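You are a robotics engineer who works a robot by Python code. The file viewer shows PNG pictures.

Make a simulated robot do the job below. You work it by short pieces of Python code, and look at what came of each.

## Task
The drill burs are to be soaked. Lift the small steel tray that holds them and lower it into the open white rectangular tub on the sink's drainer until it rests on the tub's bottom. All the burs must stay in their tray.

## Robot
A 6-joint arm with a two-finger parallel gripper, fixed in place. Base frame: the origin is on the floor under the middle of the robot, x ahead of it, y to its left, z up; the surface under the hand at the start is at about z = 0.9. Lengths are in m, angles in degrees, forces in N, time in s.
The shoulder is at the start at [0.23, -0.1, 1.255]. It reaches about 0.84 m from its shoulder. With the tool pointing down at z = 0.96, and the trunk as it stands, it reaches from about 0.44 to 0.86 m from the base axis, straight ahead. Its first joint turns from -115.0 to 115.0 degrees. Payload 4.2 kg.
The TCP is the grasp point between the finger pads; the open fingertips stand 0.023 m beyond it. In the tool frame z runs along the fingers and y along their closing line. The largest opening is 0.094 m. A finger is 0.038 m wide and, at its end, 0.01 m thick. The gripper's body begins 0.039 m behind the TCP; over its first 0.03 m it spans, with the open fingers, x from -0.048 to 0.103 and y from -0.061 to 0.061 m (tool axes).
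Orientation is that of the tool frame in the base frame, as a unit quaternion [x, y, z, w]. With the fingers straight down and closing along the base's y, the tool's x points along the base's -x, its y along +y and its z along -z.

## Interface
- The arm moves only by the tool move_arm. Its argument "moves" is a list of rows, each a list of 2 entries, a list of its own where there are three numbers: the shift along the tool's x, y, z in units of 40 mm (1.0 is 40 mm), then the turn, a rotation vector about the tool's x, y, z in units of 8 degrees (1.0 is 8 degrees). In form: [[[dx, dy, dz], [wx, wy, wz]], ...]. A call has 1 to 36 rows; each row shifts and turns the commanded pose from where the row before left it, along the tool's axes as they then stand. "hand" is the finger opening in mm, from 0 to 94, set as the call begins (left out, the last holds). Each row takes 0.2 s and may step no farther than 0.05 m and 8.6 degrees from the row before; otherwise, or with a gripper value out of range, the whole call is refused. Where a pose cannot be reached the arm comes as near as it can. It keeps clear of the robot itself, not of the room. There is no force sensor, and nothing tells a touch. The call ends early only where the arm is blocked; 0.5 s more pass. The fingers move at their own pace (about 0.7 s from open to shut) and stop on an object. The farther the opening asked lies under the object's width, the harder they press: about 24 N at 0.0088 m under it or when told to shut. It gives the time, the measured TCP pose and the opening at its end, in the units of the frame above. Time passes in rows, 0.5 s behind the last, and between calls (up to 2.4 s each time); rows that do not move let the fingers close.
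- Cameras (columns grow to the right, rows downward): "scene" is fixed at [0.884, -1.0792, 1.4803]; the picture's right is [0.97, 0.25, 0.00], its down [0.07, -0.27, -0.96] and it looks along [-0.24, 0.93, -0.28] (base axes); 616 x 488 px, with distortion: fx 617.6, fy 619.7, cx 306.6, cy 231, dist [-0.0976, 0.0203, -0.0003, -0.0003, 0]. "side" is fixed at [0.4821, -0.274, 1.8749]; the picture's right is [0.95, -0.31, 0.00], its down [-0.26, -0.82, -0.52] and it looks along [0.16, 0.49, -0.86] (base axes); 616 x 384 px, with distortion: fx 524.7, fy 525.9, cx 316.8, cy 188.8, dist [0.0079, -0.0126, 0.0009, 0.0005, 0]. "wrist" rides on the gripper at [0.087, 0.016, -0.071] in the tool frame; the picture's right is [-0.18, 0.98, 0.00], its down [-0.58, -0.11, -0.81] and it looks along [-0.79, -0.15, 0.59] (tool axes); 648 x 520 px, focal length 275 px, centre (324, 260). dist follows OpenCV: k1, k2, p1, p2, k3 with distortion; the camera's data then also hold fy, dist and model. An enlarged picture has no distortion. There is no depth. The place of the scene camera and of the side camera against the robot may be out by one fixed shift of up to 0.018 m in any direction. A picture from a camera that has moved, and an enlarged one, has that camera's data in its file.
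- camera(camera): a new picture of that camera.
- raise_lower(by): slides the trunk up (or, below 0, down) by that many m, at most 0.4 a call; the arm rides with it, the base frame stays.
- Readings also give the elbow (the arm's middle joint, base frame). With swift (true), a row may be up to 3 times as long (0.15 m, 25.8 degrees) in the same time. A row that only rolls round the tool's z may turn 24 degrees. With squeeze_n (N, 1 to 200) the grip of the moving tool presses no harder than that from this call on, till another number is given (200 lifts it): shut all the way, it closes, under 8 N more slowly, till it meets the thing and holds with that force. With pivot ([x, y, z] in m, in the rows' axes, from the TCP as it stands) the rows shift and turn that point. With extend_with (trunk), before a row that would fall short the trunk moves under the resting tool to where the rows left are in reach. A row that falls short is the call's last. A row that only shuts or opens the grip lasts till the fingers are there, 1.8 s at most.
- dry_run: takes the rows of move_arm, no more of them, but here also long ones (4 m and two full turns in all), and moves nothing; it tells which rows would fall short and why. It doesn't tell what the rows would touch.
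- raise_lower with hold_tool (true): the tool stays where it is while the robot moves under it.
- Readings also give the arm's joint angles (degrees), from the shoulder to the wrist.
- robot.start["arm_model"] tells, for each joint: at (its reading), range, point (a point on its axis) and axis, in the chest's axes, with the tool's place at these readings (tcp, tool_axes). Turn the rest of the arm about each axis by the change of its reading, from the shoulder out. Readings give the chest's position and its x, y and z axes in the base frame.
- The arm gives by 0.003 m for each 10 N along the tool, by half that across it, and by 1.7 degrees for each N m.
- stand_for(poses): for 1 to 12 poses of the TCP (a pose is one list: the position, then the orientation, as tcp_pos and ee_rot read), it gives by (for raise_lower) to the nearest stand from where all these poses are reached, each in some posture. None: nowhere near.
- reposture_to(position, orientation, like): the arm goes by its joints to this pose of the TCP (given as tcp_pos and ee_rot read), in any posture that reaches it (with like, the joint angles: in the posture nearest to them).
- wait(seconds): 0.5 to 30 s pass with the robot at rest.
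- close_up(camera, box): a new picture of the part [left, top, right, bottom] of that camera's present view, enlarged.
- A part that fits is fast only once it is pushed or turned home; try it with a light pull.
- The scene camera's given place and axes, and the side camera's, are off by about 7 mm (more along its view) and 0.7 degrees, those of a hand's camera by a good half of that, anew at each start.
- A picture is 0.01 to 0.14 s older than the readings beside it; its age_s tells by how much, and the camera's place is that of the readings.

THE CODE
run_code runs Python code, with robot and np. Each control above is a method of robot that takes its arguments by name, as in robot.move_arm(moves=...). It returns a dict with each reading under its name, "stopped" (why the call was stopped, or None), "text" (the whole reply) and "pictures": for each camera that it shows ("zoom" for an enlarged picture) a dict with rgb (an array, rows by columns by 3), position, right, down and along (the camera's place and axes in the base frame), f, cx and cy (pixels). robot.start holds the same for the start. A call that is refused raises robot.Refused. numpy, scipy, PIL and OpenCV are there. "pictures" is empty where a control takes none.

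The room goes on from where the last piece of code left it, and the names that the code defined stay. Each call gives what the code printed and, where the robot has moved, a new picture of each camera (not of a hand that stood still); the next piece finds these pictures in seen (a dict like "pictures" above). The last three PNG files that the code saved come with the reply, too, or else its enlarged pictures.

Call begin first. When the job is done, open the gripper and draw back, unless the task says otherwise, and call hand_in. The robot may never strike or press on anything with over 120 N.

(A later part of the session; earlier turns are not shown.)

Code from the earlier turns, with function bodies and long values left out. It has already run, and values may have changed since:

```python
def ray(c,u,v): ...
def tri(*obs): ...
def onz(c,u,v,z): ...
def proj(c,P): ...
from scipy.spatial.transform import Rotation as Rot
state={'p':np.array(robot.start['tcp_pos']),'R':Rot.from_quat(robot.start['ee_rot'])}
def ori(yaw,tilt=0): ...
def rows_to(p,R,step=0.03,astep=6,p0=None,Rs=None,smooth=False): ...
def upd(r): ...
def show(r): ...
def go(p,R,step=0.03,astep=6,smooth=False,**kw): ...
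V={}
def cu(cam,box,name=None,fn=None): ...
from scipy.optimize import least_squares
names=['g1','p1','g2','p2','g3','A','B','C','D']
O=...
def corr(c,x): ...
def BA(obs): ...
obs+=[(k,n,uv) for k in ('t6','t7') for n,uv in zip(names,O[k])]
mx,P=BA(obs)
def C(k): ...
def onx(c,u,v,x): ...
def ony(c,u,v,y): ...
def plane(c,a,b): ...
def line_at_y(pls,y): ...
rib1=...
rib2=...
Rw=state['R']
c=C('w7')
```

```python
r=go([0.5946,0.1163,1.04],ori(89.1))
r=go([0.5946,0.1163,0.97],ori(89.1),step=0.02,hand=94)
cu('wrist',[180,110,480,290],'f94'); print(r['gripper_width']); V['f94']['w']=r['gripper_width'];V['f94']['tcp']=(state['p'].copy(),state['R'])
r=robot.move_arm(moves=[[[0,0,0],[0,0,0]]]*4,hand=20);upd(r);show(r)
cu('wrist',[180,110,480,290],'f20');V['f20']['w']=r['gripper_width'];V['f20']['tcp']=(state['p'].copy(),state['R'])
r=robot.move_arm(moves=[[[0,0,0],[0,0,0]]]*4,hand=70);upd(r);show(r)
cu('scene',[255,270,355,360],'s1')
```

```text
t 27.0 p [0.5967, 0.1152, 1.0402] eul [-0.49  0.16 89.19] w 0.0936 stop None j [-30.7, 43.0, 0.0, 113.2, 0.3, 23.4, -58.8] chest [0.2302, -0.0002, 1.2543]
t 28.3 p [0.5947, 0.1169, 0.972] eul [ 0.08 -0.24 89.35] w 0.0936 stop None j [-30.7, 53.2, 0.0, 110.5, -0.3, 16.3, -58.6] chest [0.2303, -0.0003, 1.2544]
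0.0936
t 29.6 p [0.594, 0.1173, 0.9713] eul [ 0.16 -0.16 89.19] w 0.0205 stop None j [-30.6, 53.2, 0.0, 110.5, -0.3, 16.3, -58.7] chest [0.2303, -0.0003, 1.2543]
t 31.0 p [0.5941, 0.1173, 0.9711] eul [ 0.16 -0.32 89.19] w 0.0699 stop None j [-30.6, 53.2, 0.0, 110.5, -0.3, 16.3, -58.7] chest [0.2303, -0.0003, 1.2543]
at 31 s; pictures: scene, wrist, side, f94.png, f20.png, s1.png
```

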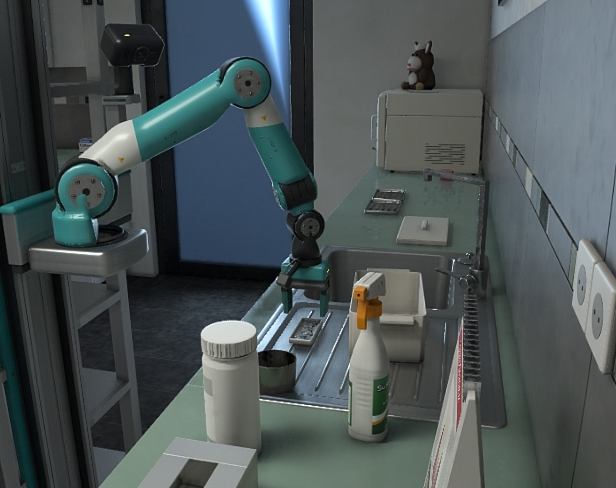

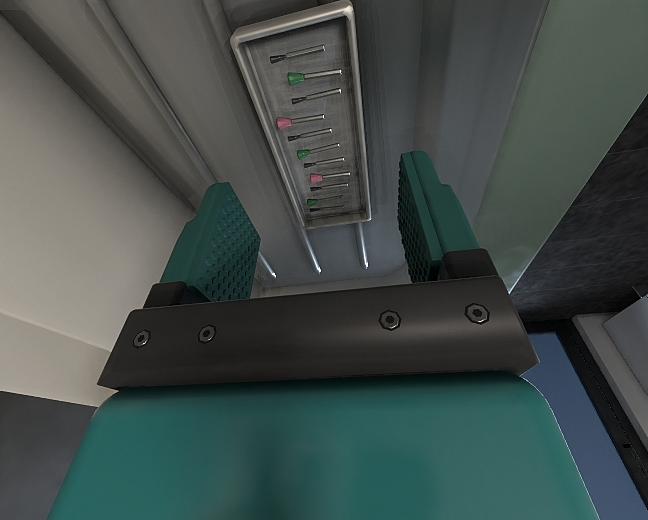

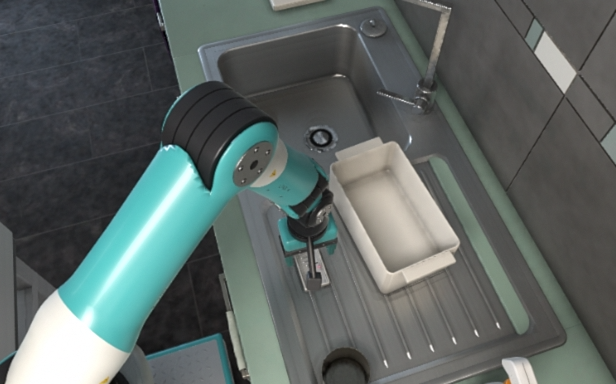

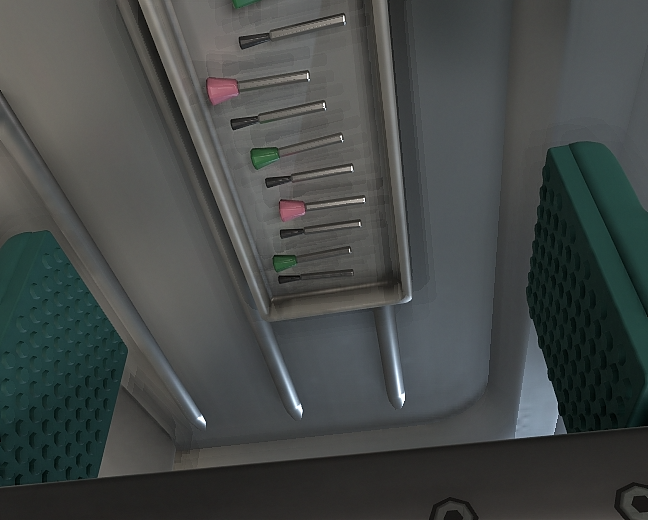

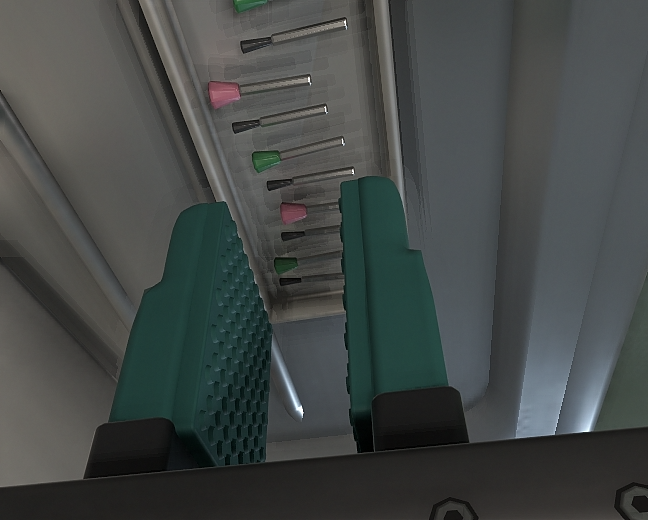

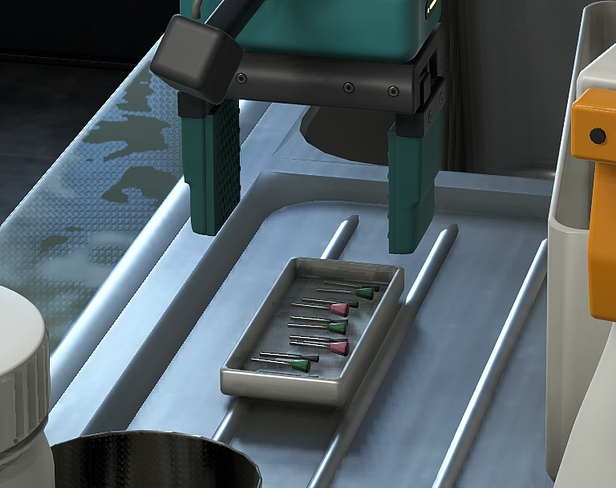

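```python
def toolcam(k,x):
    c=corr(V[k],x);p,R=V[k]['tcp'];d=dict(c)
    d['position']=R.inv().apply(c['position']-p)
    for a in ('right','down','along'): d[a]=R.inv().apply(c[a])
    return d
for nm,x in (('raw',np.zeros(6)),('fit',mx)):
    print(nm)
    for lab,s,a,b in (('Lnear',-1,(49,231),(225,202)),('Rnear',1,(548,149),(341,182)),('Lfar',-1,(128,351),(272,327))):
        c1=toolcam('f94',x);c2=toolcam('f20',x)
        c1['position']=c1['position']-np.array([0,s*V['f94']['w']/2,0]);c2['position']=c2['position']-np.array([0,s*V['f20']['w']/2,0])
        print(lab,tri((c1,*a),(c2,*b)))
V['w8']=seen['wrist']
O['f94']=[None,(223,90),(265,157),(292,209),(285,262),None,None,(406,298),(266,316)]
obs+=[('f94',n,uv) for n,uv in zip(names,O['f94']) if uv]
obs+=[('w8','g1',(296,78)),('w8','A',(236,39)),('w8','B',(349,7))]
mx,P=BA(obs)
for k,n,uv in obs:
    e=(proj(C(k),P[n])-uv)/V[k]['f']*275
    if n=='g2': print(k,n,e)
```

```text
raw
Lnear (array([ 0.0186, -0.0056,  0.0312]), [0.0007, 0.0007])
Rnear (array([ 0.0252, -0.0016,  0.0221]), [0.0008, 0.0008])
Lfar (array([-0.0185, -0.0045,  0.0294]), [0.0012, 0.0012])
fit
Lnear (array([ 0.018 , -0.0036,  0.0248]), [0.0005, 0.0005])
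Rnear (array([0.0237, 0.0004, 0.0154]), [0.001, 0.001])
Lfar (array([-0.019 , -0.003 ,  0.0232]), [0.001, 0.001])
mount [0.0031 0.0078 0.0012] [ 1.0638 -0.638   0.6908] sd [0.0002 0.0003 0.0006] [0.045  0.065  0.0663] rms 1.3840905602301863
A [0.6169 0.0602 0.91  ] raw [0.6189 0.0589 0.9054] sd [0.0002 0.0003 0.0005]
B [0.5712 0.0607 0.9097] raw [0.5727 0.0589 0.9049] sd [0.0002 0.0002 0.0004]
C [0.5729 0.1718 0.9108] raw [0.5727 0.1715 0.9051] sd [0.0002 0.0002 0.0004]
D [0.6189 0.171  0.9104] raw [0.6194 0.1713 0.9051] sd [0.0002 0.0002 0.0004]
g1 [0.5977 0.0795 0.9075] raw [0.5991 0.0782 0.9027] sd [0.0002 0.0002 0.0005]
g2 [0.6041 0.1167 0.908 ] raw [0.6053 0.1159 0.9027] sd [0.0002 0.0002 0.0004]
g3 [0.6079 0.1521 0.9076] raw [0.6085 0.1519 0.9023] sd [0.0002 0.0002 0.0004]
h1 [ 0.8301 -0.0074  1.0035] raw [ 0.834  -0.0046  0.9987] sd [0.001  0.0006 0.002 ]
h2 [0.8047 0.2901 0.9985] raw [0.8038 0.2936 0.9987] sd [0.0015 0.0033 0.0034]
h3 [0.7072 0.2822 0.9993] raw [0.7061 0.2832 0.9995] sd [0.0008 0.0029 0.0032]
p1 [0.6089 0.0978 0.9082] raw [0.6104 0.0967 0.9029] sd [0.0002 0.0002 0.0005]
p2 [0.6011 0.1335 0.9082] raw [0.6019 0.133  0.9029] sd [0.0002 0.0002 0.0004]
t1 g2 [0.2104 0.8944]
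t2 g2 [ 0.072  -0.2384]
t3 g2 [-0.4929 -0.991 ]
t4 g2 [ 0.0426 -1.6   ]
t5 g2 [0.4632 0.457 ]
t6 g2 [0.1039 0.7044]
t7 g2 [-0.1267  0.4691]
f94 g2 [0.039  0.2341]
at 31 s; pictures: none, as the robot has not moved
```

```python
for k in ('f94','f20'):
    print({a:b for a,b in toolcam(k,np.zeros(6)).items() if a in('position','right','down','along','f','cx','cy')})
for k,(p,R) in {'start':(np.array(robot.start['tcp_pos']),Rot.from_quat(robot.start['ee_rot'])),}.items():
    c=robot.start['pictures']['wrist'];print(R.inv().apply(c['position']-p),[R.inv().apply(c[a]) for a in('right','down','along')])
c=V['w8'];p,R=state['p'],state['R'];print(R.inv().apply(c['position']-p),[R.inv().apply(c[a]) for a in('right','down','along')])
nom=dict(position=np.array([0.087,0.016,-0.071]),right=np.array([-0.1835,0.983,0]),down=np.array([-0.5815,-0.1085,-0.8063]),along=np.array([-0.7926,-0.148,0.5915]))
def nomc(k):
    d=dict(V[k]);d.update(nom);return d
fobs=[('f94',-1,1,(49,231)),('f20',-1,1,(225,202)),('f94',1,1,(548,149)),('f20',1,1,(341,182)),('f94',-1,-1,(128,351)),('f20',-1,-1,(272,327))]
def BA2(obs,usef=True,sf=1e-4):
    ns=sorted({n for _,n,_ in obs});vs=sorted({k[-1] if k[0] in 'tbw' else k for k,_,_ in obs})
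    vi=lambda k: vs.index(k[-1] if k[0] in 'tbw' else k)
    P0=[tri(*[(V[k],*uv) for k,m,uv in obs if m==n])[0] for n in ns]
    nv=len(vs)
    def cam(k,x):
        c=corr(corr(V[k],x[10+6*vi(k):16+6*vi(k)]),x);c['f']=c['f']*(1+x[9]);return c
    def res(x):
        P=dict(zip(ns,x[10+6*nv:].reshape(-1,3)))
        cs={k:cam(k,x) for k in {k for k,_,_ in obs}}
        r=[(proj(cs[k],P[n])-uv)/V[k]['f']*275/0.5 for k,n,uv in obs]
        if usef:
            for k,s,e,uv in fobs:
                c=corr(nomc(k),x);c['f']*=1+x[9]
                r.append((proj(c,[e*(0.0185+x[6]),s*(V[k]['w']/2+x[7]),0.0225+x[8]])-uv)/V[k]['f']*275/0.7)
        e=x[10:10+6*nv].reshape(-1,6)
        return np.concatenate(r+[x[:3]/0.003,x[3:6]/0.007,x[6:9]/np.array([0.0005,0.001,0.0005]),[x[9]/sf],e[:,:3].ravel()/0.0005,e[:,3:].ravel()/0.002])
    s=least_squares(res,np.r_[np.zeros(10+6*nv),np.ravel(P0)])
    sd=np.sqrt(np.diag(np.linalg.inv(s.jac.T@s.jac)))
    print('mount',s.x[:3],np.degrees(s.x[3:6]),'fing',s.x[6:9],'df',s.x[9],'rms',np.sqrt(np.mean(s.fun**2)))
    PP=dict(zip(ns,s.x[10+6*nv:].reshape(-1,3)))
    for n,e in zip(ns,sd[10+6*nv:].reshape(-1,3)):
        if n[0] in 'ABCDh': print(n,PP[n],'sd',e)
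    return s.x,PP,{k:cam(k,s.x) for k in {k for k,_,_ in obs}}
BA2(obs,False);BA2(obs,True);X,P,CC=BA2(obs,True,0.02)
```

```text
{'position': array([ 0.0876,  0.0165, -0.0697]), 'right': array([-0.1835,  0.983 , -0.0004]), 'down': array([-0.5802, -0.1085, -0.8072]), 'along': array([-0.7935, -0.1478,  0.5903]), 'f': 594.7, 'cx': 311.0, 'cy': 389.6}
{'position': array([ 0.0898,  0.0151, -0.0706]), 'right': array([-0.1816,  0.9834,  0.0013]), 'down': array([-0.5812, -0.1062, -0.8069]), 'along': array([-0.7933, -0.1473,  0.5908]), 'f': 594.7, 'cx': 311.0, 'cy': 389.6}
[ 0.0874  0.0152 -0.0719] [array([-0.1837,  0.983 , -0.0003]), array([-0.5808, -0.1087, -0.8068]), array([-0.793 , -0.148 ,  0.5908])]
[ 0.0896  0.015  -0.071 ] [array([-0.1816,  0.9834,  0.0018]), array([-0.5833, -0.1062, -0.8052]), array([-0.7917, -0.1473,  0.593 ])]
mount [ 0.0026  0.0058 -0.0007] [ 0.6587 -0.3108  0.1202] fing [0. 0. 0.] df -2.203475889556174e-06 rms 0.5609430152971854
A [0.6178 0.0598 0.9084] sd [0.0005 0.0005 0.0011]
B [0.5716 0.0597 0.908 ] sd [0.0005 0.0005 0.0011]
C [0.5722 0.1718 0.9086] sd [0.0004 0.0004 0.0011]
D [0.6188 0.1716 0.9084] sd [0.0004 0.0004 0.0011]
h1 [ 0.8322 -0.0058  1.0019] sd [0.0013 0.0011 0.0023]
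h2 [0.8033 0.2929 0.9992] sd [0.0017 0.0031 0.0033]
h3 [0.7054 0.2834 0.9999] sd [0.0011 0.0027 0.003 ]
mount [0.0028 0.0049 0.0007] [ 0.669  -0.3141  0.116 ] fing [-0.0002  0.001  -0.0002] df -2.2416850727376138e-06 rms 0.5878092355918204
A [0.6177 0.0601 0.9078] sd [0.0004 0.0004 0.0008]
B [0.5717 0.06   0.9074] sd [0.0004 0.0004 0.0007]
C [0.5723 0.1716 0.908 ] sd [0.0004 0.0004 0.0007]
D [0.6187 0.1714 0.9078] sd [0.0004 0.0004 0.0008]
h1 [ 0.8317 -0.0054  1.001 ] sd [0.0011 0.0008 0.0021]
h2 [0.8028 0.2927 0.9982] sd [0.0015 0.003  0.0031]
h3 [0.7051 0.2832 0.999 ] sd [0.0009 0.0027 0.0029]
mount [0.0028 0.0046 0.0014] [ 0.5256 -0.328   0.1017] fing [-0.0002  0.001  -0.0003] df -0.006904902874257873 rms 0.5820780269159913
A [0.6176 0.06   0.9079] sd [0.0004 0.0004 0.0008]
B [0.5717 0.06   0.9075] sd [0.0004 0.0004 0.0007]
C [0.5722 0.1717 0.9081] sd [0.0004 0.0004 0.0007]
D [0.6187 0.1715 0.9079] sd [0.0004 0.0004 0.0008]
h1 [ 0.8321 -0.0054  1.0011] sd [0.0011 0.0008 0.0021]
h2 [0.8031 0.2922 0.9997] sd [0.0016 0.0031 0.0033]
h3 [0.7052 0.2828 1.0002] sd [0.0009 0.0027 0.003 ]
at 31 s; pictures: none, as the robot has not moved
```

```python
r=go([0.595,0.116,0.936],ori(89.4),step=0.01,hand=66)
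r=robot.wait(seconds=0.5);upd(r);show(r)
def cw(k):
    c=corr(V[k],X);c['f']=c['f']*(1+X[9]);return c
def nw(k):
    c=corr(nomc(k),X);c['f']=c['f']*(1+X[9]);return c
cu('wrist',[170,0,470,290],'w9')
cu('scene',[265,285,345,355],'s2')
```

```text
t 32.3 p [0.5935, 0.1155, 0.9344] eul [ 0.24  0.24 89.35] w 0.066 stop None j [-30.7, 58.8, 0.0, 108.2, 0.2, 13.2, -58.7] chest [0.2302, -0.0004, 1.2543]
t 32.8 p [0.5942, 0.1158, 0.9339] eul [ 0.24  0.24 89.35] w 0.066 stop None j [-30.7, 58.9, 0.0, 108.2, 0.2, 13.2, -58.7] chest [0.2303, -0.0003, 1.2543]
at 33 s; pictures: scene, wrist, side, w9.png, s2.png
```

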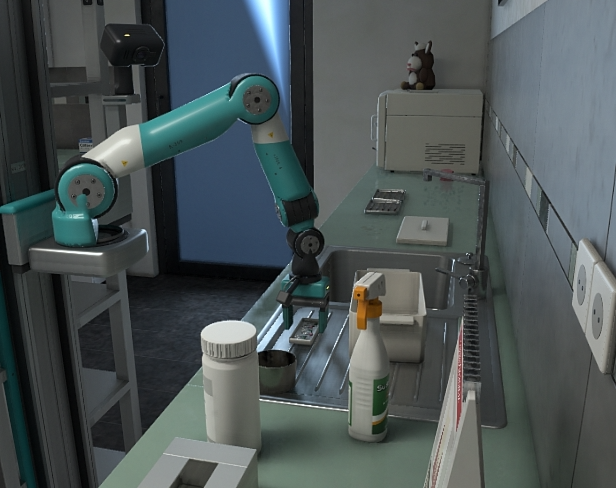

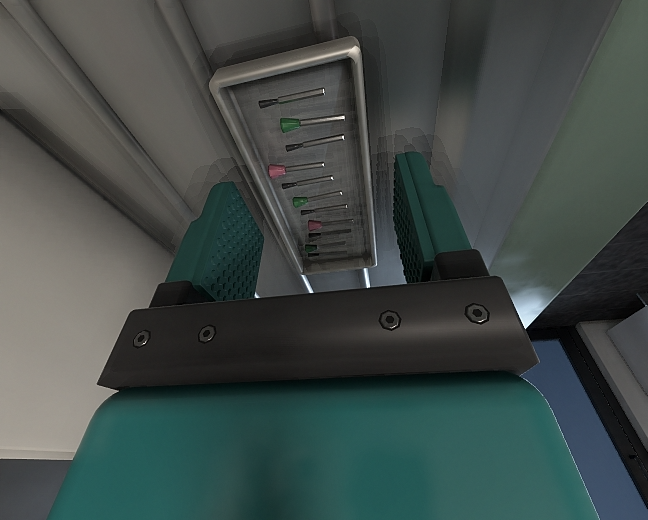

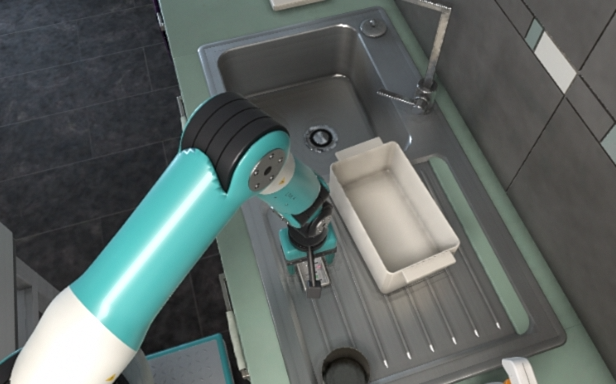

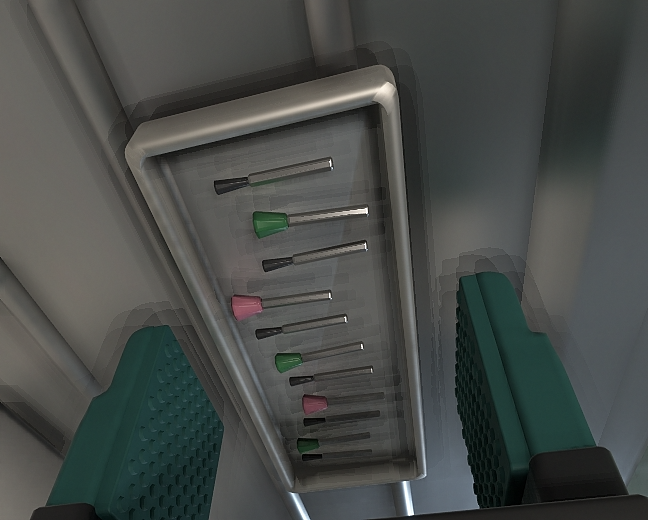

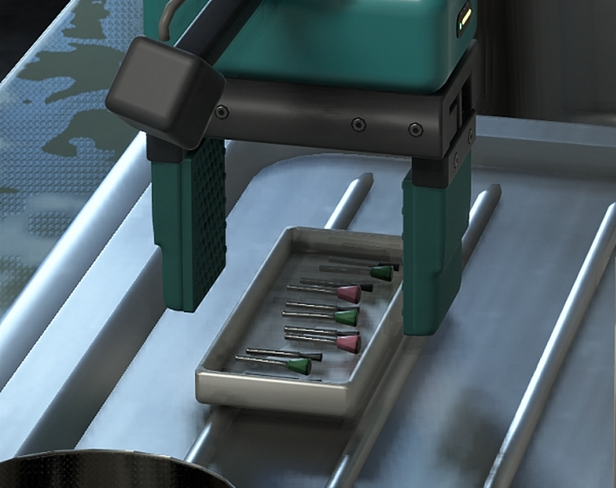

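```python
ctr=np.mean([P[n] for n in 'ABCD'],0)
def pnp(k,pts):
    c=nw(k);p0,R=state['p'],state['R']
    Q={n:R.inv().apply(P[n]-ctr) for n in pts}
    t0=R.inv().apply(ctr-p0)
    f=lambda x:np.concatenate([proj(c,Rot.from_rotvec(x[3:]).apply(Q[n])+x[:3])-uv for n,uv in pts.items()])
    s=least_squares(f,np.r_[t0,0,0,0]);print('tray in tool',s.x[:3],'expected',t0,'rot',np.degrees(s.x[3:]),'rms',np.sqrt(np.mean(s.fun**2)))
    return s.x
pnp('w9',dict(A=(136,153),B=(387,90),C=(421,474),D=(293,487),g1=(270,222),p1=(246,306),g2=(288,361),p2=(315,403),g3=(308,444)))
# scene check: fingertip corners vs tray near corners, with a shift of the scene camera fitted on the tray
sc=V['s2'];pts=dict(A=(346,388),B=(199,372),C=(289,229),g1=(298,367),p1=(347,343),g2=(346,317),p2=(348,294),g3=(380,273))
s=least_squares(lambda x:np.concatenate([proj(corr(sc,x),P[n])-uv for n,uv in pts.items()]+[x[:3]/0.012,x[3:]/0.012]),np.zeros(6));sx=s.x;print(sx,s.fun.round(1))
c=corr(sc,sx)
yy=state['p'][1]-0.019
print('left tip inner',ony(c,194,312,yy),'right tip inner',ony(c,404,335,yy),'tray bottom near',ony(c,270,412,0.0585),'rim top',ony(c,270,377,0.060))
```

```text
tray in tool [-0.0027 -0.0011  0.0264] expected [-0.0001 -0.001   0.026 ] rot [-0.5703  0.4164 -0.0796] rms 1.0426141870047834
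[-0.0064  0.0063 -0.0165  0.0156  0.0167 -0.008 ] [-0.5  1.8 -0.2  1.7 -0.1  0.3 -0.2 -3.1  0.4 -0.2 -0.2 -0.2 -0.2 -1.
  1.1  0.6 -0.5  0.5 -1.4  1.3  1.4 -0.7]
left tip inner [0.5601 0.0968 0.9103] right tip inner [0.6276 0.0968 0.9106] tray bottom near [0.5945 0.0585 0.8983] rim top [0.594  0.06   0.9092]
at 33 s; pictures: none, as the robot has not moved
```

```python
def rel(d,n=1,w=(0,0,0),**kw):
    rows=[[(np.array(d)/n/0.04).tolist(),(np.array(w)/n/8).tolist()]]*n
    r=robot.move_arm(moves=rows,**kw);upd(r);show(r);return r
rel([-0.001,-0.001,0.0108],3)
rel([0,0,0],3,hand=56)
cu('wrist',[170,30,470,300],'w10')
cu('scene',[265,285,345,355],'s3')
```

```text
t 33.8 p [0.5961, 0.1164, 0.9253] eul [ 0.24  0.24 89.35] w 0.066 stop None j [-30.7, 60.5, 0.0, 106.9, 0.2, 12.8, -58.6] chest [0.2303, -0.0003, 1.2543]
t 34.7 p [0.5962, 0.1164, 0.9251] eul [ 0.24  0.24 89.35] w 0.0556 stop None j [-30.7, 60.5, 0.0, 106.9, 0.2, 12.8, -58.6] chest [0.2303, -0.0003, 1.2543]
at 35 s; pictures: scene, wrist, side, w10.png, s3.png
```

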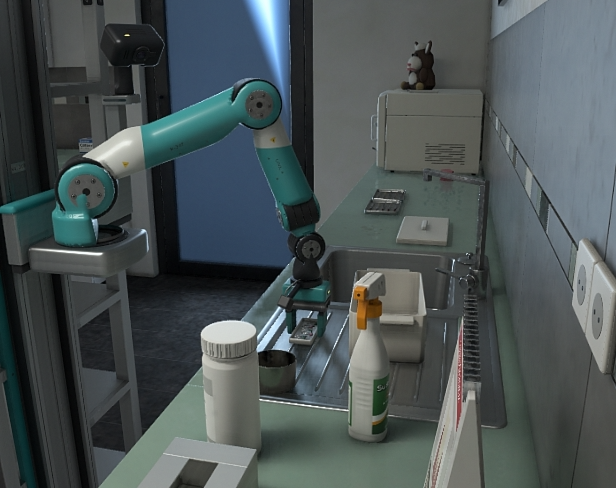

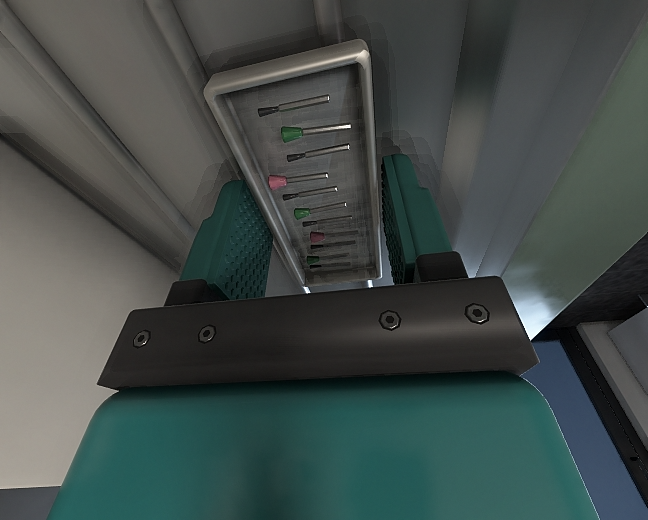

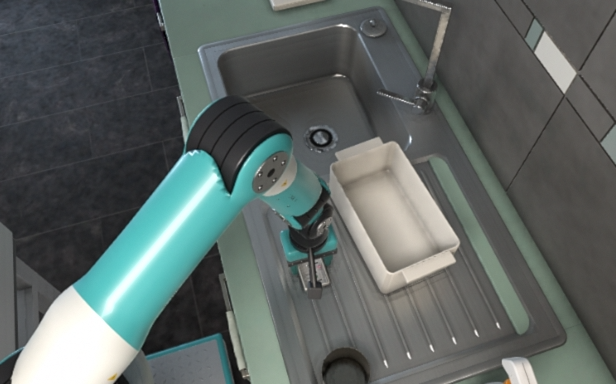

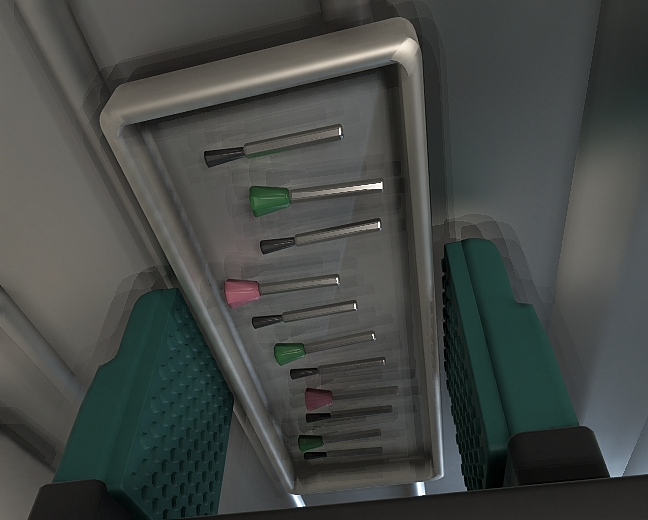

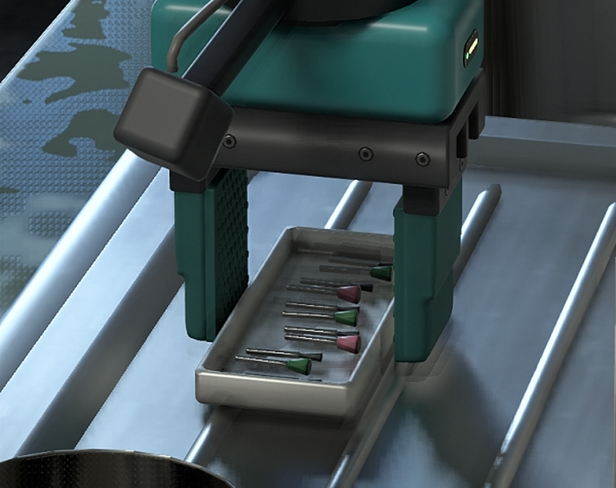

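```python
pnp('w10',dict(A=(112,119),B=(410,45),C=(437,475),D=(294,489),g1=(270,200),p1=(242,292),g2=(289,353),p2=(319,398),g3=(310,442)))
c=corr(V['s3'],sx)
print('left tip inner',ony(c,216,342,yy),'right tip inner',ony(c,395,361,yy))
rel([0,0,0.001],1)
rel([0,0,0],10,hand=0,squeeze_n=7)
rel([0,0,0],5,hand=0,squeeze_n=16)
cu('wrist',[170,30,470,300],'w11')
cu('scene',[265,285,345,355],'s4')
```

```text
tray in tool [-0.0009  0.0009  0.0158] expected [0.0005 0.0011 0.0173] rot [-0.2401  0.4565  0.054 ] rms 1.0816574403201726
left tip inner [0.5673 0.0968 0.9009] right tip inner [0.6249 0.0968 0.9015]
t 35.1 p [0.595, 0.1157, 0.9228] eul [ 0.24  0.24 89.35] w 0.0556 stop None j [-30.7, 60.7, 0.0, 106.8, 0.2, 12.7, -58.6] chest [0.2303, -0.0003, 1.2543]
t 37.7 p [0.5951, 0.1157, 0.9228] eul [ 0.24  0.24 89.35] w 0.05 stop None j [-30.7, 60.7, 0.0, 106.7, 0.2, 12.7, -58.7] chest [0.2303, -0.0003, 1.2543]
t 38.8 p [0.5951, 0.1157, 0.9228] eul [ 0.24  0.24 89.35] w 0.0499 stop None j [-30.7, 60.7, 0.0, 106.7, 0.2, 12.7, -58.7] chest [0.2303, -0.0003, 1.2543]
at 39 s; pictures: scene, wrist, side, w11.png, s4.png
```

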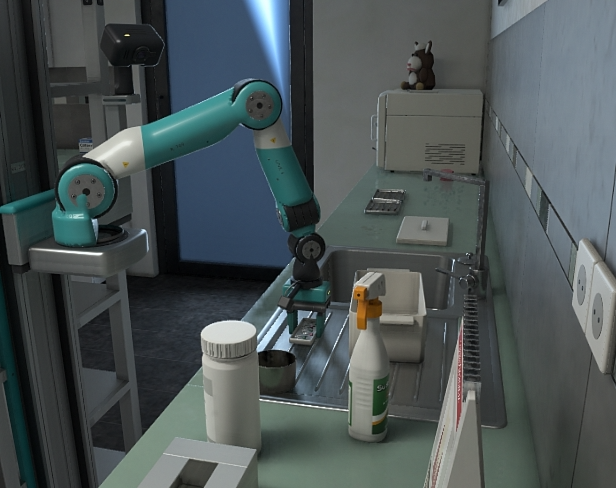

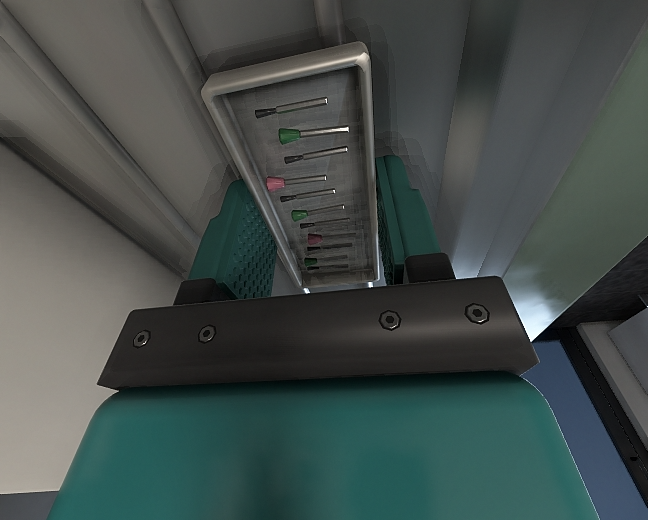

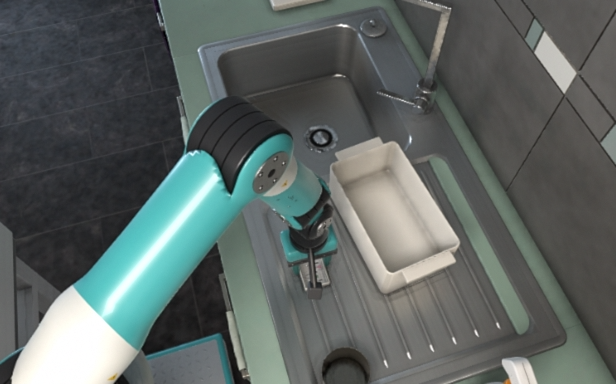

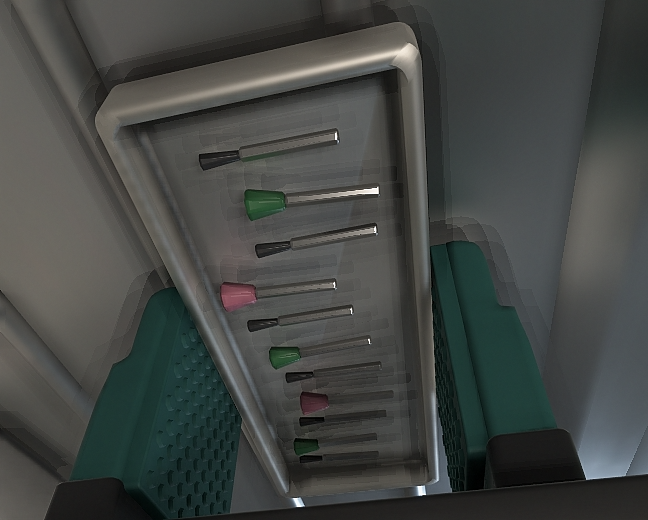

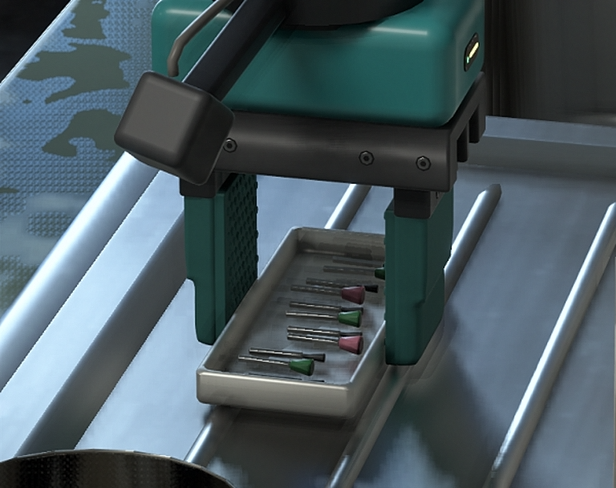

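```python
r=go(state['p']+[0,0,0.02],state['R'],step=0.005,smooth=True)
cu('wrist',[170,30,470,300],'w12')
cu('scene',[265,275,345,345],'s5')
```

```text
t 40.7 p [0.5977, 0.1155, 0.9414] eul [ 0.24  0.24 89.35] w 0.0499 stop None j [-30.7, 57.7, 0.0, 108.1, 0.2, 14.4, -58.7] chest [0.2303, -0.0003, 1.2543]
at 41 s; pictures: scene, wrist, side, w12.png, s5.png
```

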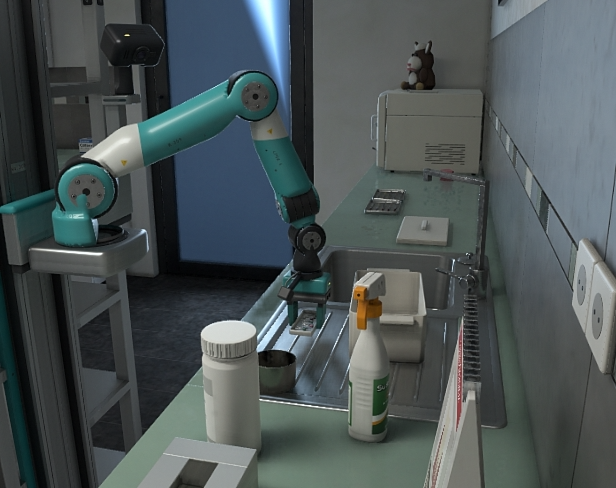

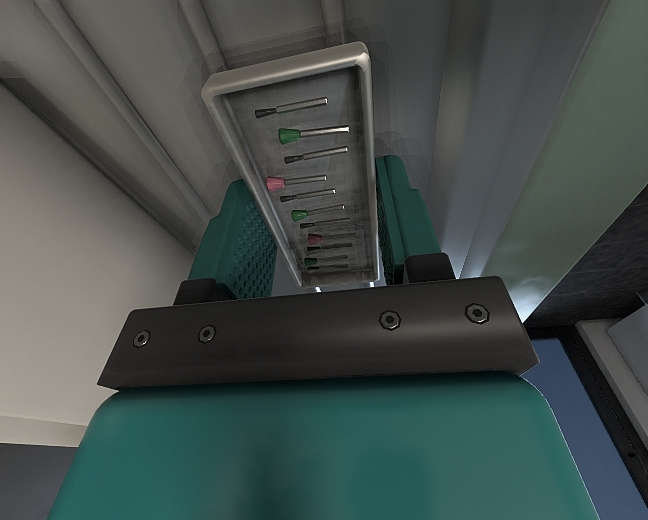

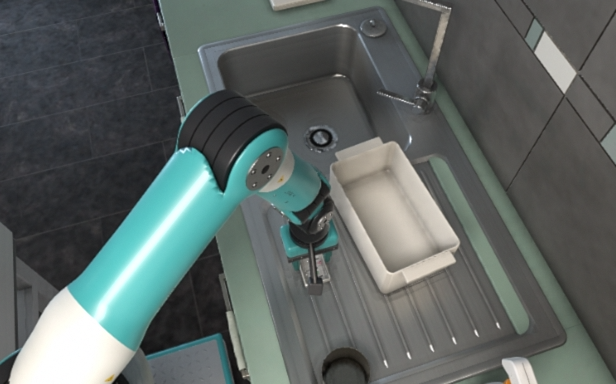

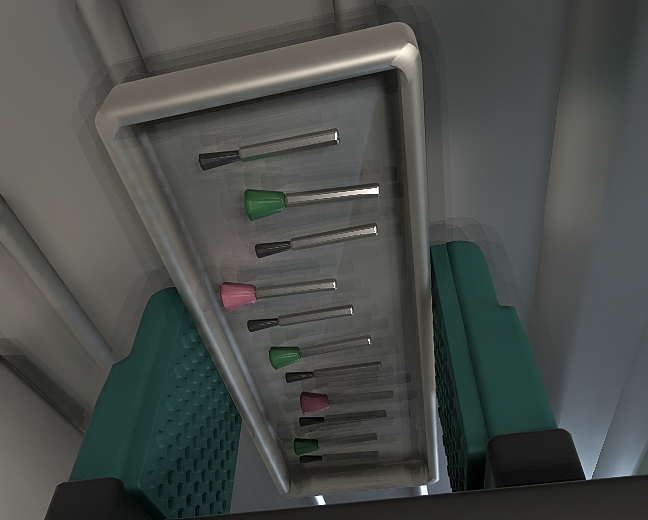

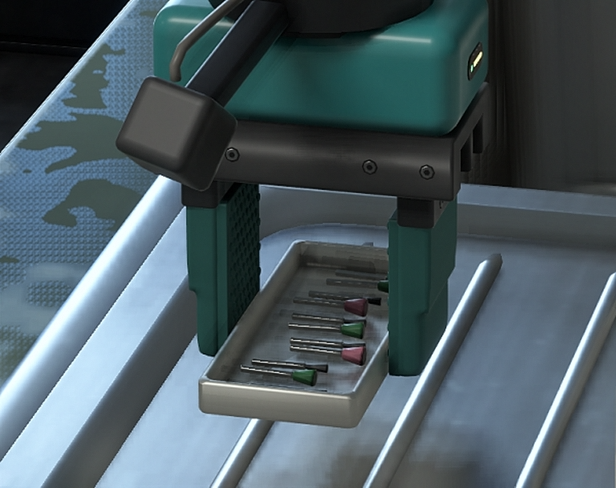

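```python
r=go([0.596,0.116,1.07],ori(89.4),step=0.015,smooth=True)
b1,b2=CC['b1'],CC['b2']
# rim lines by plane intersection
for lab,l1,l2 in (('+x',((63,152),(275,414)),((128,148),(290,473))),('-x',((326,55),(517,440)),((444,30),(487,430)))):
    pl=[plane(b1,*l1),plane(b2,*l2)]
    print(lab,line_at_y(pl,0.03),line_at_y(pl,0.25))
for z in (1.005,):
    print('near',onz(b2,150,106,z),onz(b2,400,7,z),'far',onz(b2,310,485,z),onz(b2,475,449,z))
    print('+x',onz(b2,128,148,z),onz(b2,290,473,z),'-x',onz(b2,444,30,z),onz(b2,487,430,z))
print('bottom corner',tri((b1,377,409),(b2,307,400)))
```

```text
t 43.8 p [0.5959, 0.116, 1.071] eul [ 0.24  0.08 89.35] w 0.0499 stop None j [-30.7, 38.6, 0.0, 113.3, 0.2, 28.3, -58.7] chest [0.2302, -0.0003, 1.2543]
+x [0.8562 1.0006] [0.8273 1.0168]
-x [0.7065 1.0072] [0.6845 1.0032]
near [0.8372 0.0198 1.005 ] [0.7246 0.0079 1.005 ] far [0.8194 0.2692 1.005 ] [0.6939 0.2553 1.005 ]
+x [0.8542 0.0331 1.005 ] [0.8314 0.2536 1.005 ] -x [0.7075 0.0183 1.005 ] [0.6857 0.2388 1.005 ]
bottom corner (array([0.8224, 0.2622, 0.9095]), [0.0005, 0.0005])
at 44 s; pictures: scene, wrist, side
```

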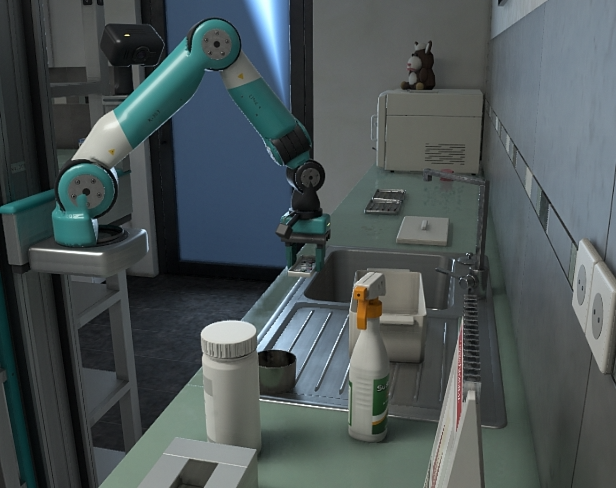

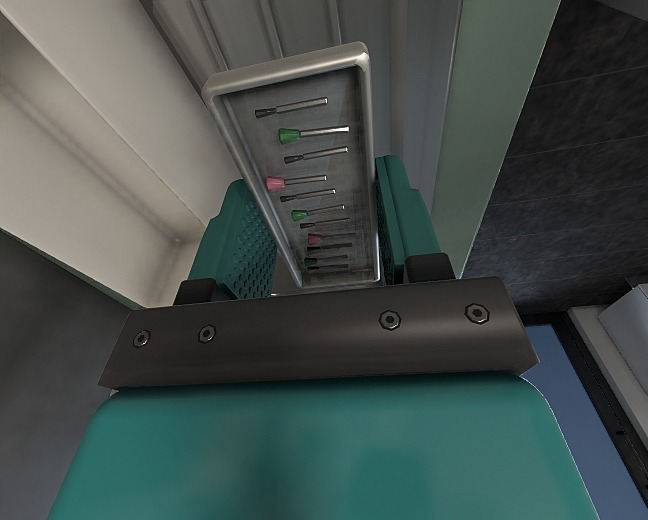

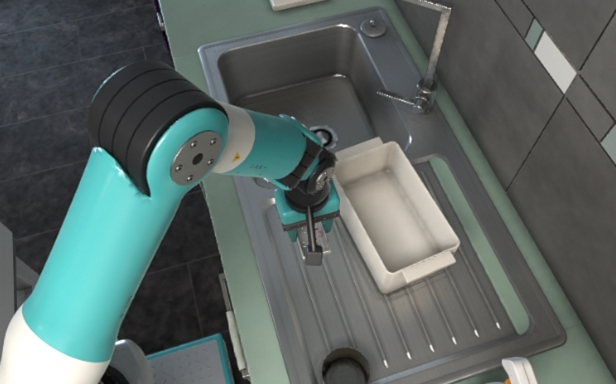

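```python
T=np.array([0.7677,0.156,0])
print(robot.dry_run(moves=rows_to(T+[0,0,1.07],ori(95.8))+rows_to(T+[0,0,0.92],ori(95.8),p0=T+[0,0,1.07],Rs=ori(95.8)))['text'])
r=go(T+[0,0,1.07],ori(95.8),step=0.014,smooth=True)
cu('scene',[320,200,460,370],'s6')
cu('side',[300,100,500,320],'d6')
```

```text
every row is in reach
t 48.0 p [0.7656, 0.1562, 1.0715] eul [-0.41 -0.06 95.68] w 0.0499 stop None j [-25.6, 59.5, 0.0, 66.5, 0.0, 53.5, -70.0] chest [0.2303, -0.0003, 1.2543]
at 48 s; pictures: scene, wrist, side, s6.png, d6.png
```

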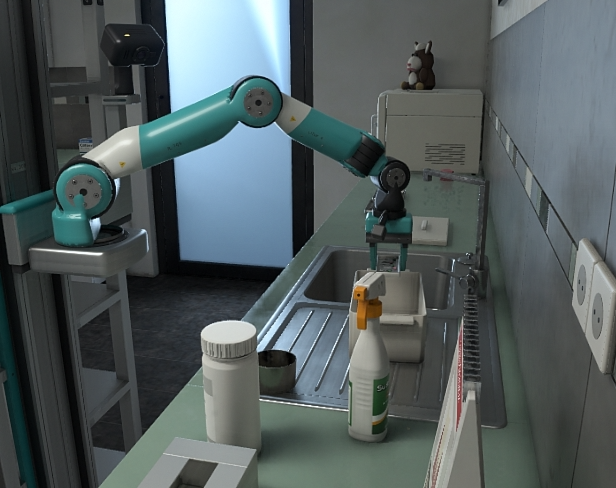

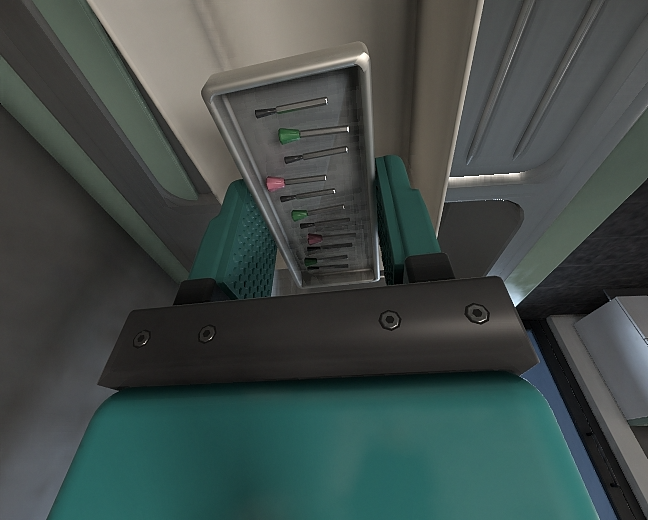

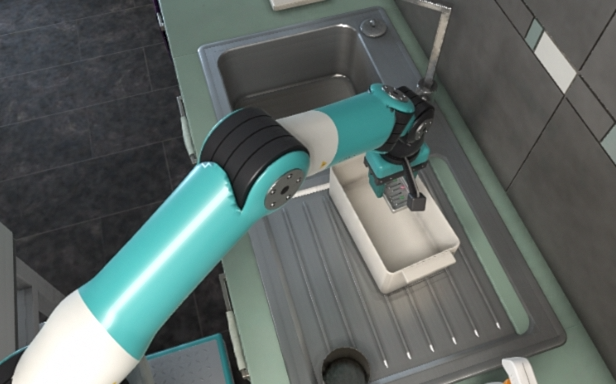

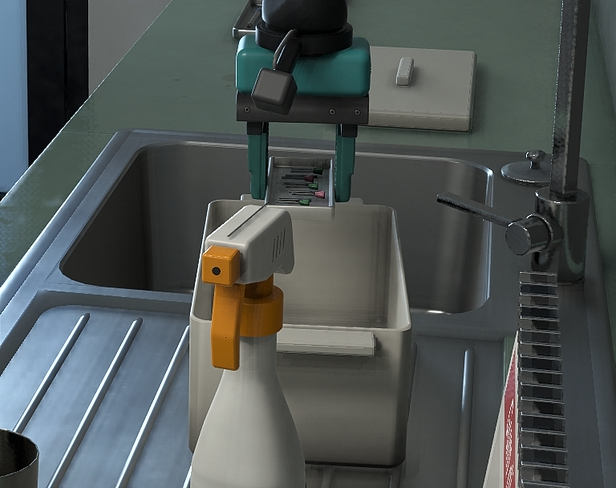

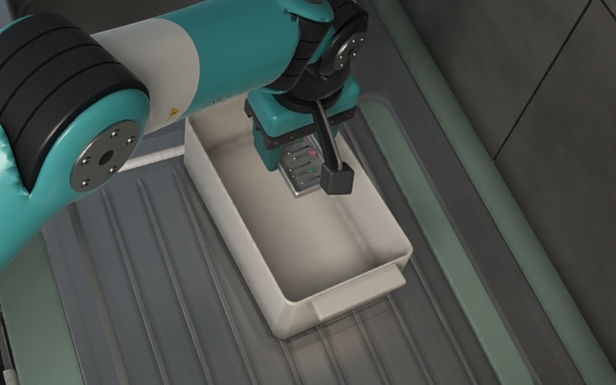

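```python
V['w13']=seen['wrist'];c=cw('w13')
for uv in ((100,0),(218,200),(483,0),(438,235)):
    q=onz(c,*uv,1.005);print(q,state['R'].inv().apply(q-state['p']))
r=go(T+[0,0,0.985],ori(95.8),step=0.012,smooth=True)
cu('scene',[320,210,460,370],'s7')
cu('side',[300,100,500,320],'d7')
```

```text
[0.8426 0.0874 1.005 ] [ 0.0762 -0.0693  0.0669]
[0.8374 0.1858 1.005 ] [-0.0223 -0.0739  0.0671]
[0.6991 0.1005 1.005 ] [0.0489 0.0721 0.0659]
[0.6844 0.2334 1.005 ] [-0.0848  0.0736  0.0661]
t 50.9 p [0.7682, 0.1571, 0.9831] eul [ 0.08 -0.09 96.16] w 0.0499 stop None j [-25.5, 69.9, 0.0, 61.8, -0.1, 48.4, -70.6] chest [0.2303, -0.0003, 1.2543]
at 51 s; pictures: scene, wrist, side, s7.png, d7.png
```

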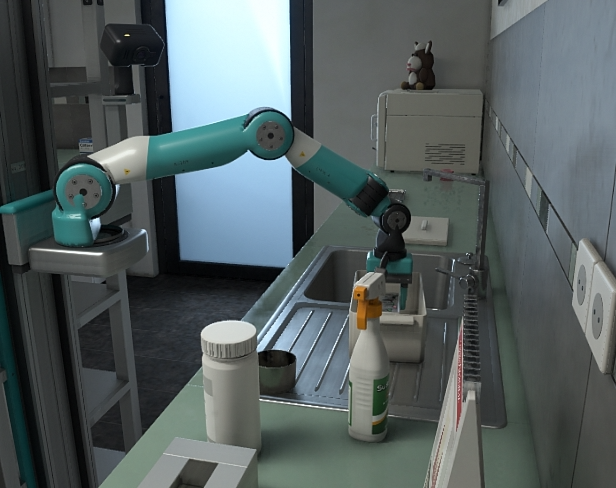

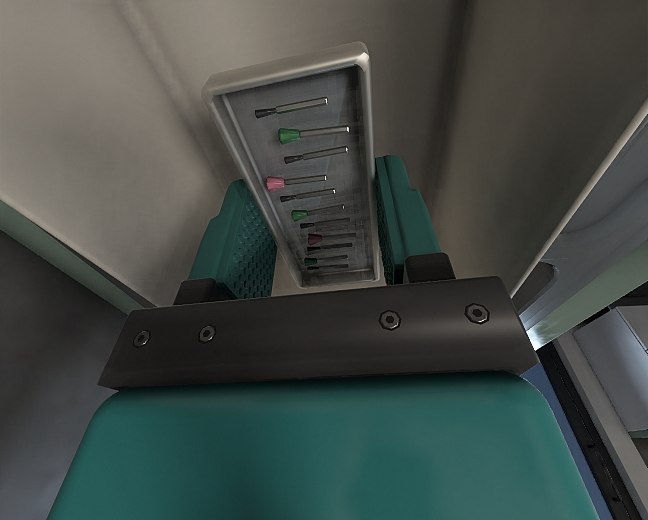

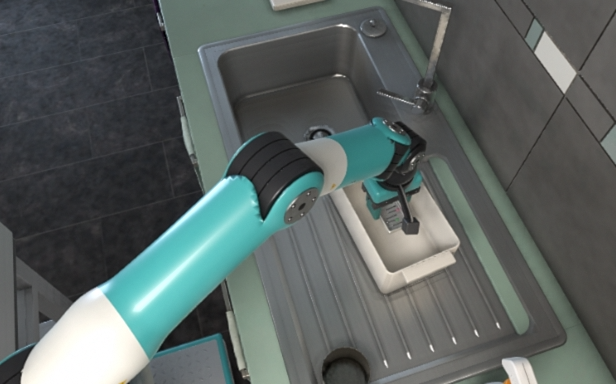

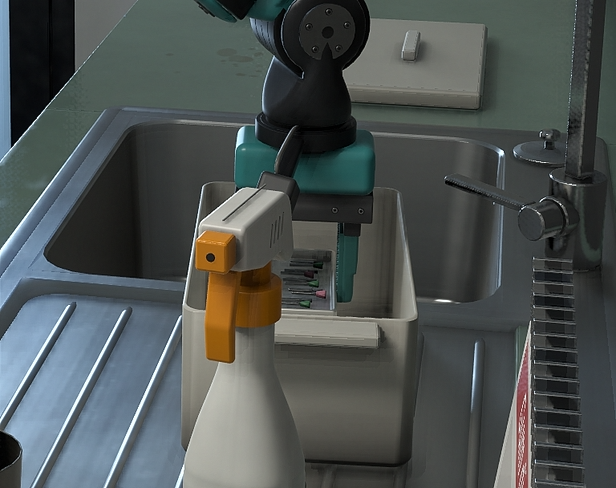

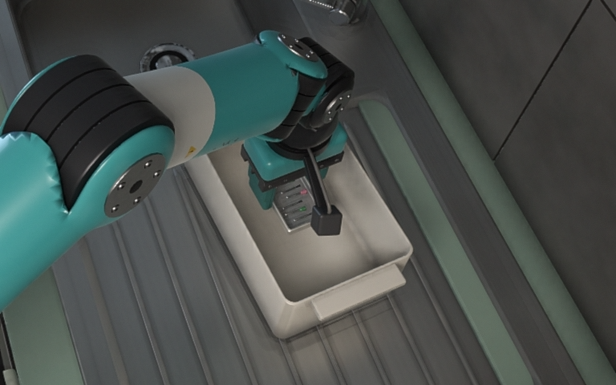

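```python
r=go(T+[0,0,0.939],ori(95.8),step=0.008,smooth=True)
r=robot.wait(seconds=0.5);upd(r);show(r)
cu('wrist',[140,0,500,300],'w14')
cu('scene',[320,230,460,370],'s8')
cu('side',[330,140,470,300],'d8')
```

```text
t 52.9 p [0.7674, 0.1547, 0.9392] eul [ 0.25  0.07 95.59] w 0.0499 stop None j [-25.3, 75.4, 0.0, 58.7, -0.1, 46.0, -70.2] chest [0.2304, -0.0003, 1.2543]
t 53.4 p [0.7675, 0.1547, 0.9395] eul [ 0.25  0.07 95.59] w 0.0499 stop None j [-25.3, 75.4, 0.0, 58.8, -0.1, 46.0, -70.2] chest [0.2303, -0.0003, 1.2543]
at 53 s; pictures: scene, wrist, side, w14.png, s8.png, d8.png
```

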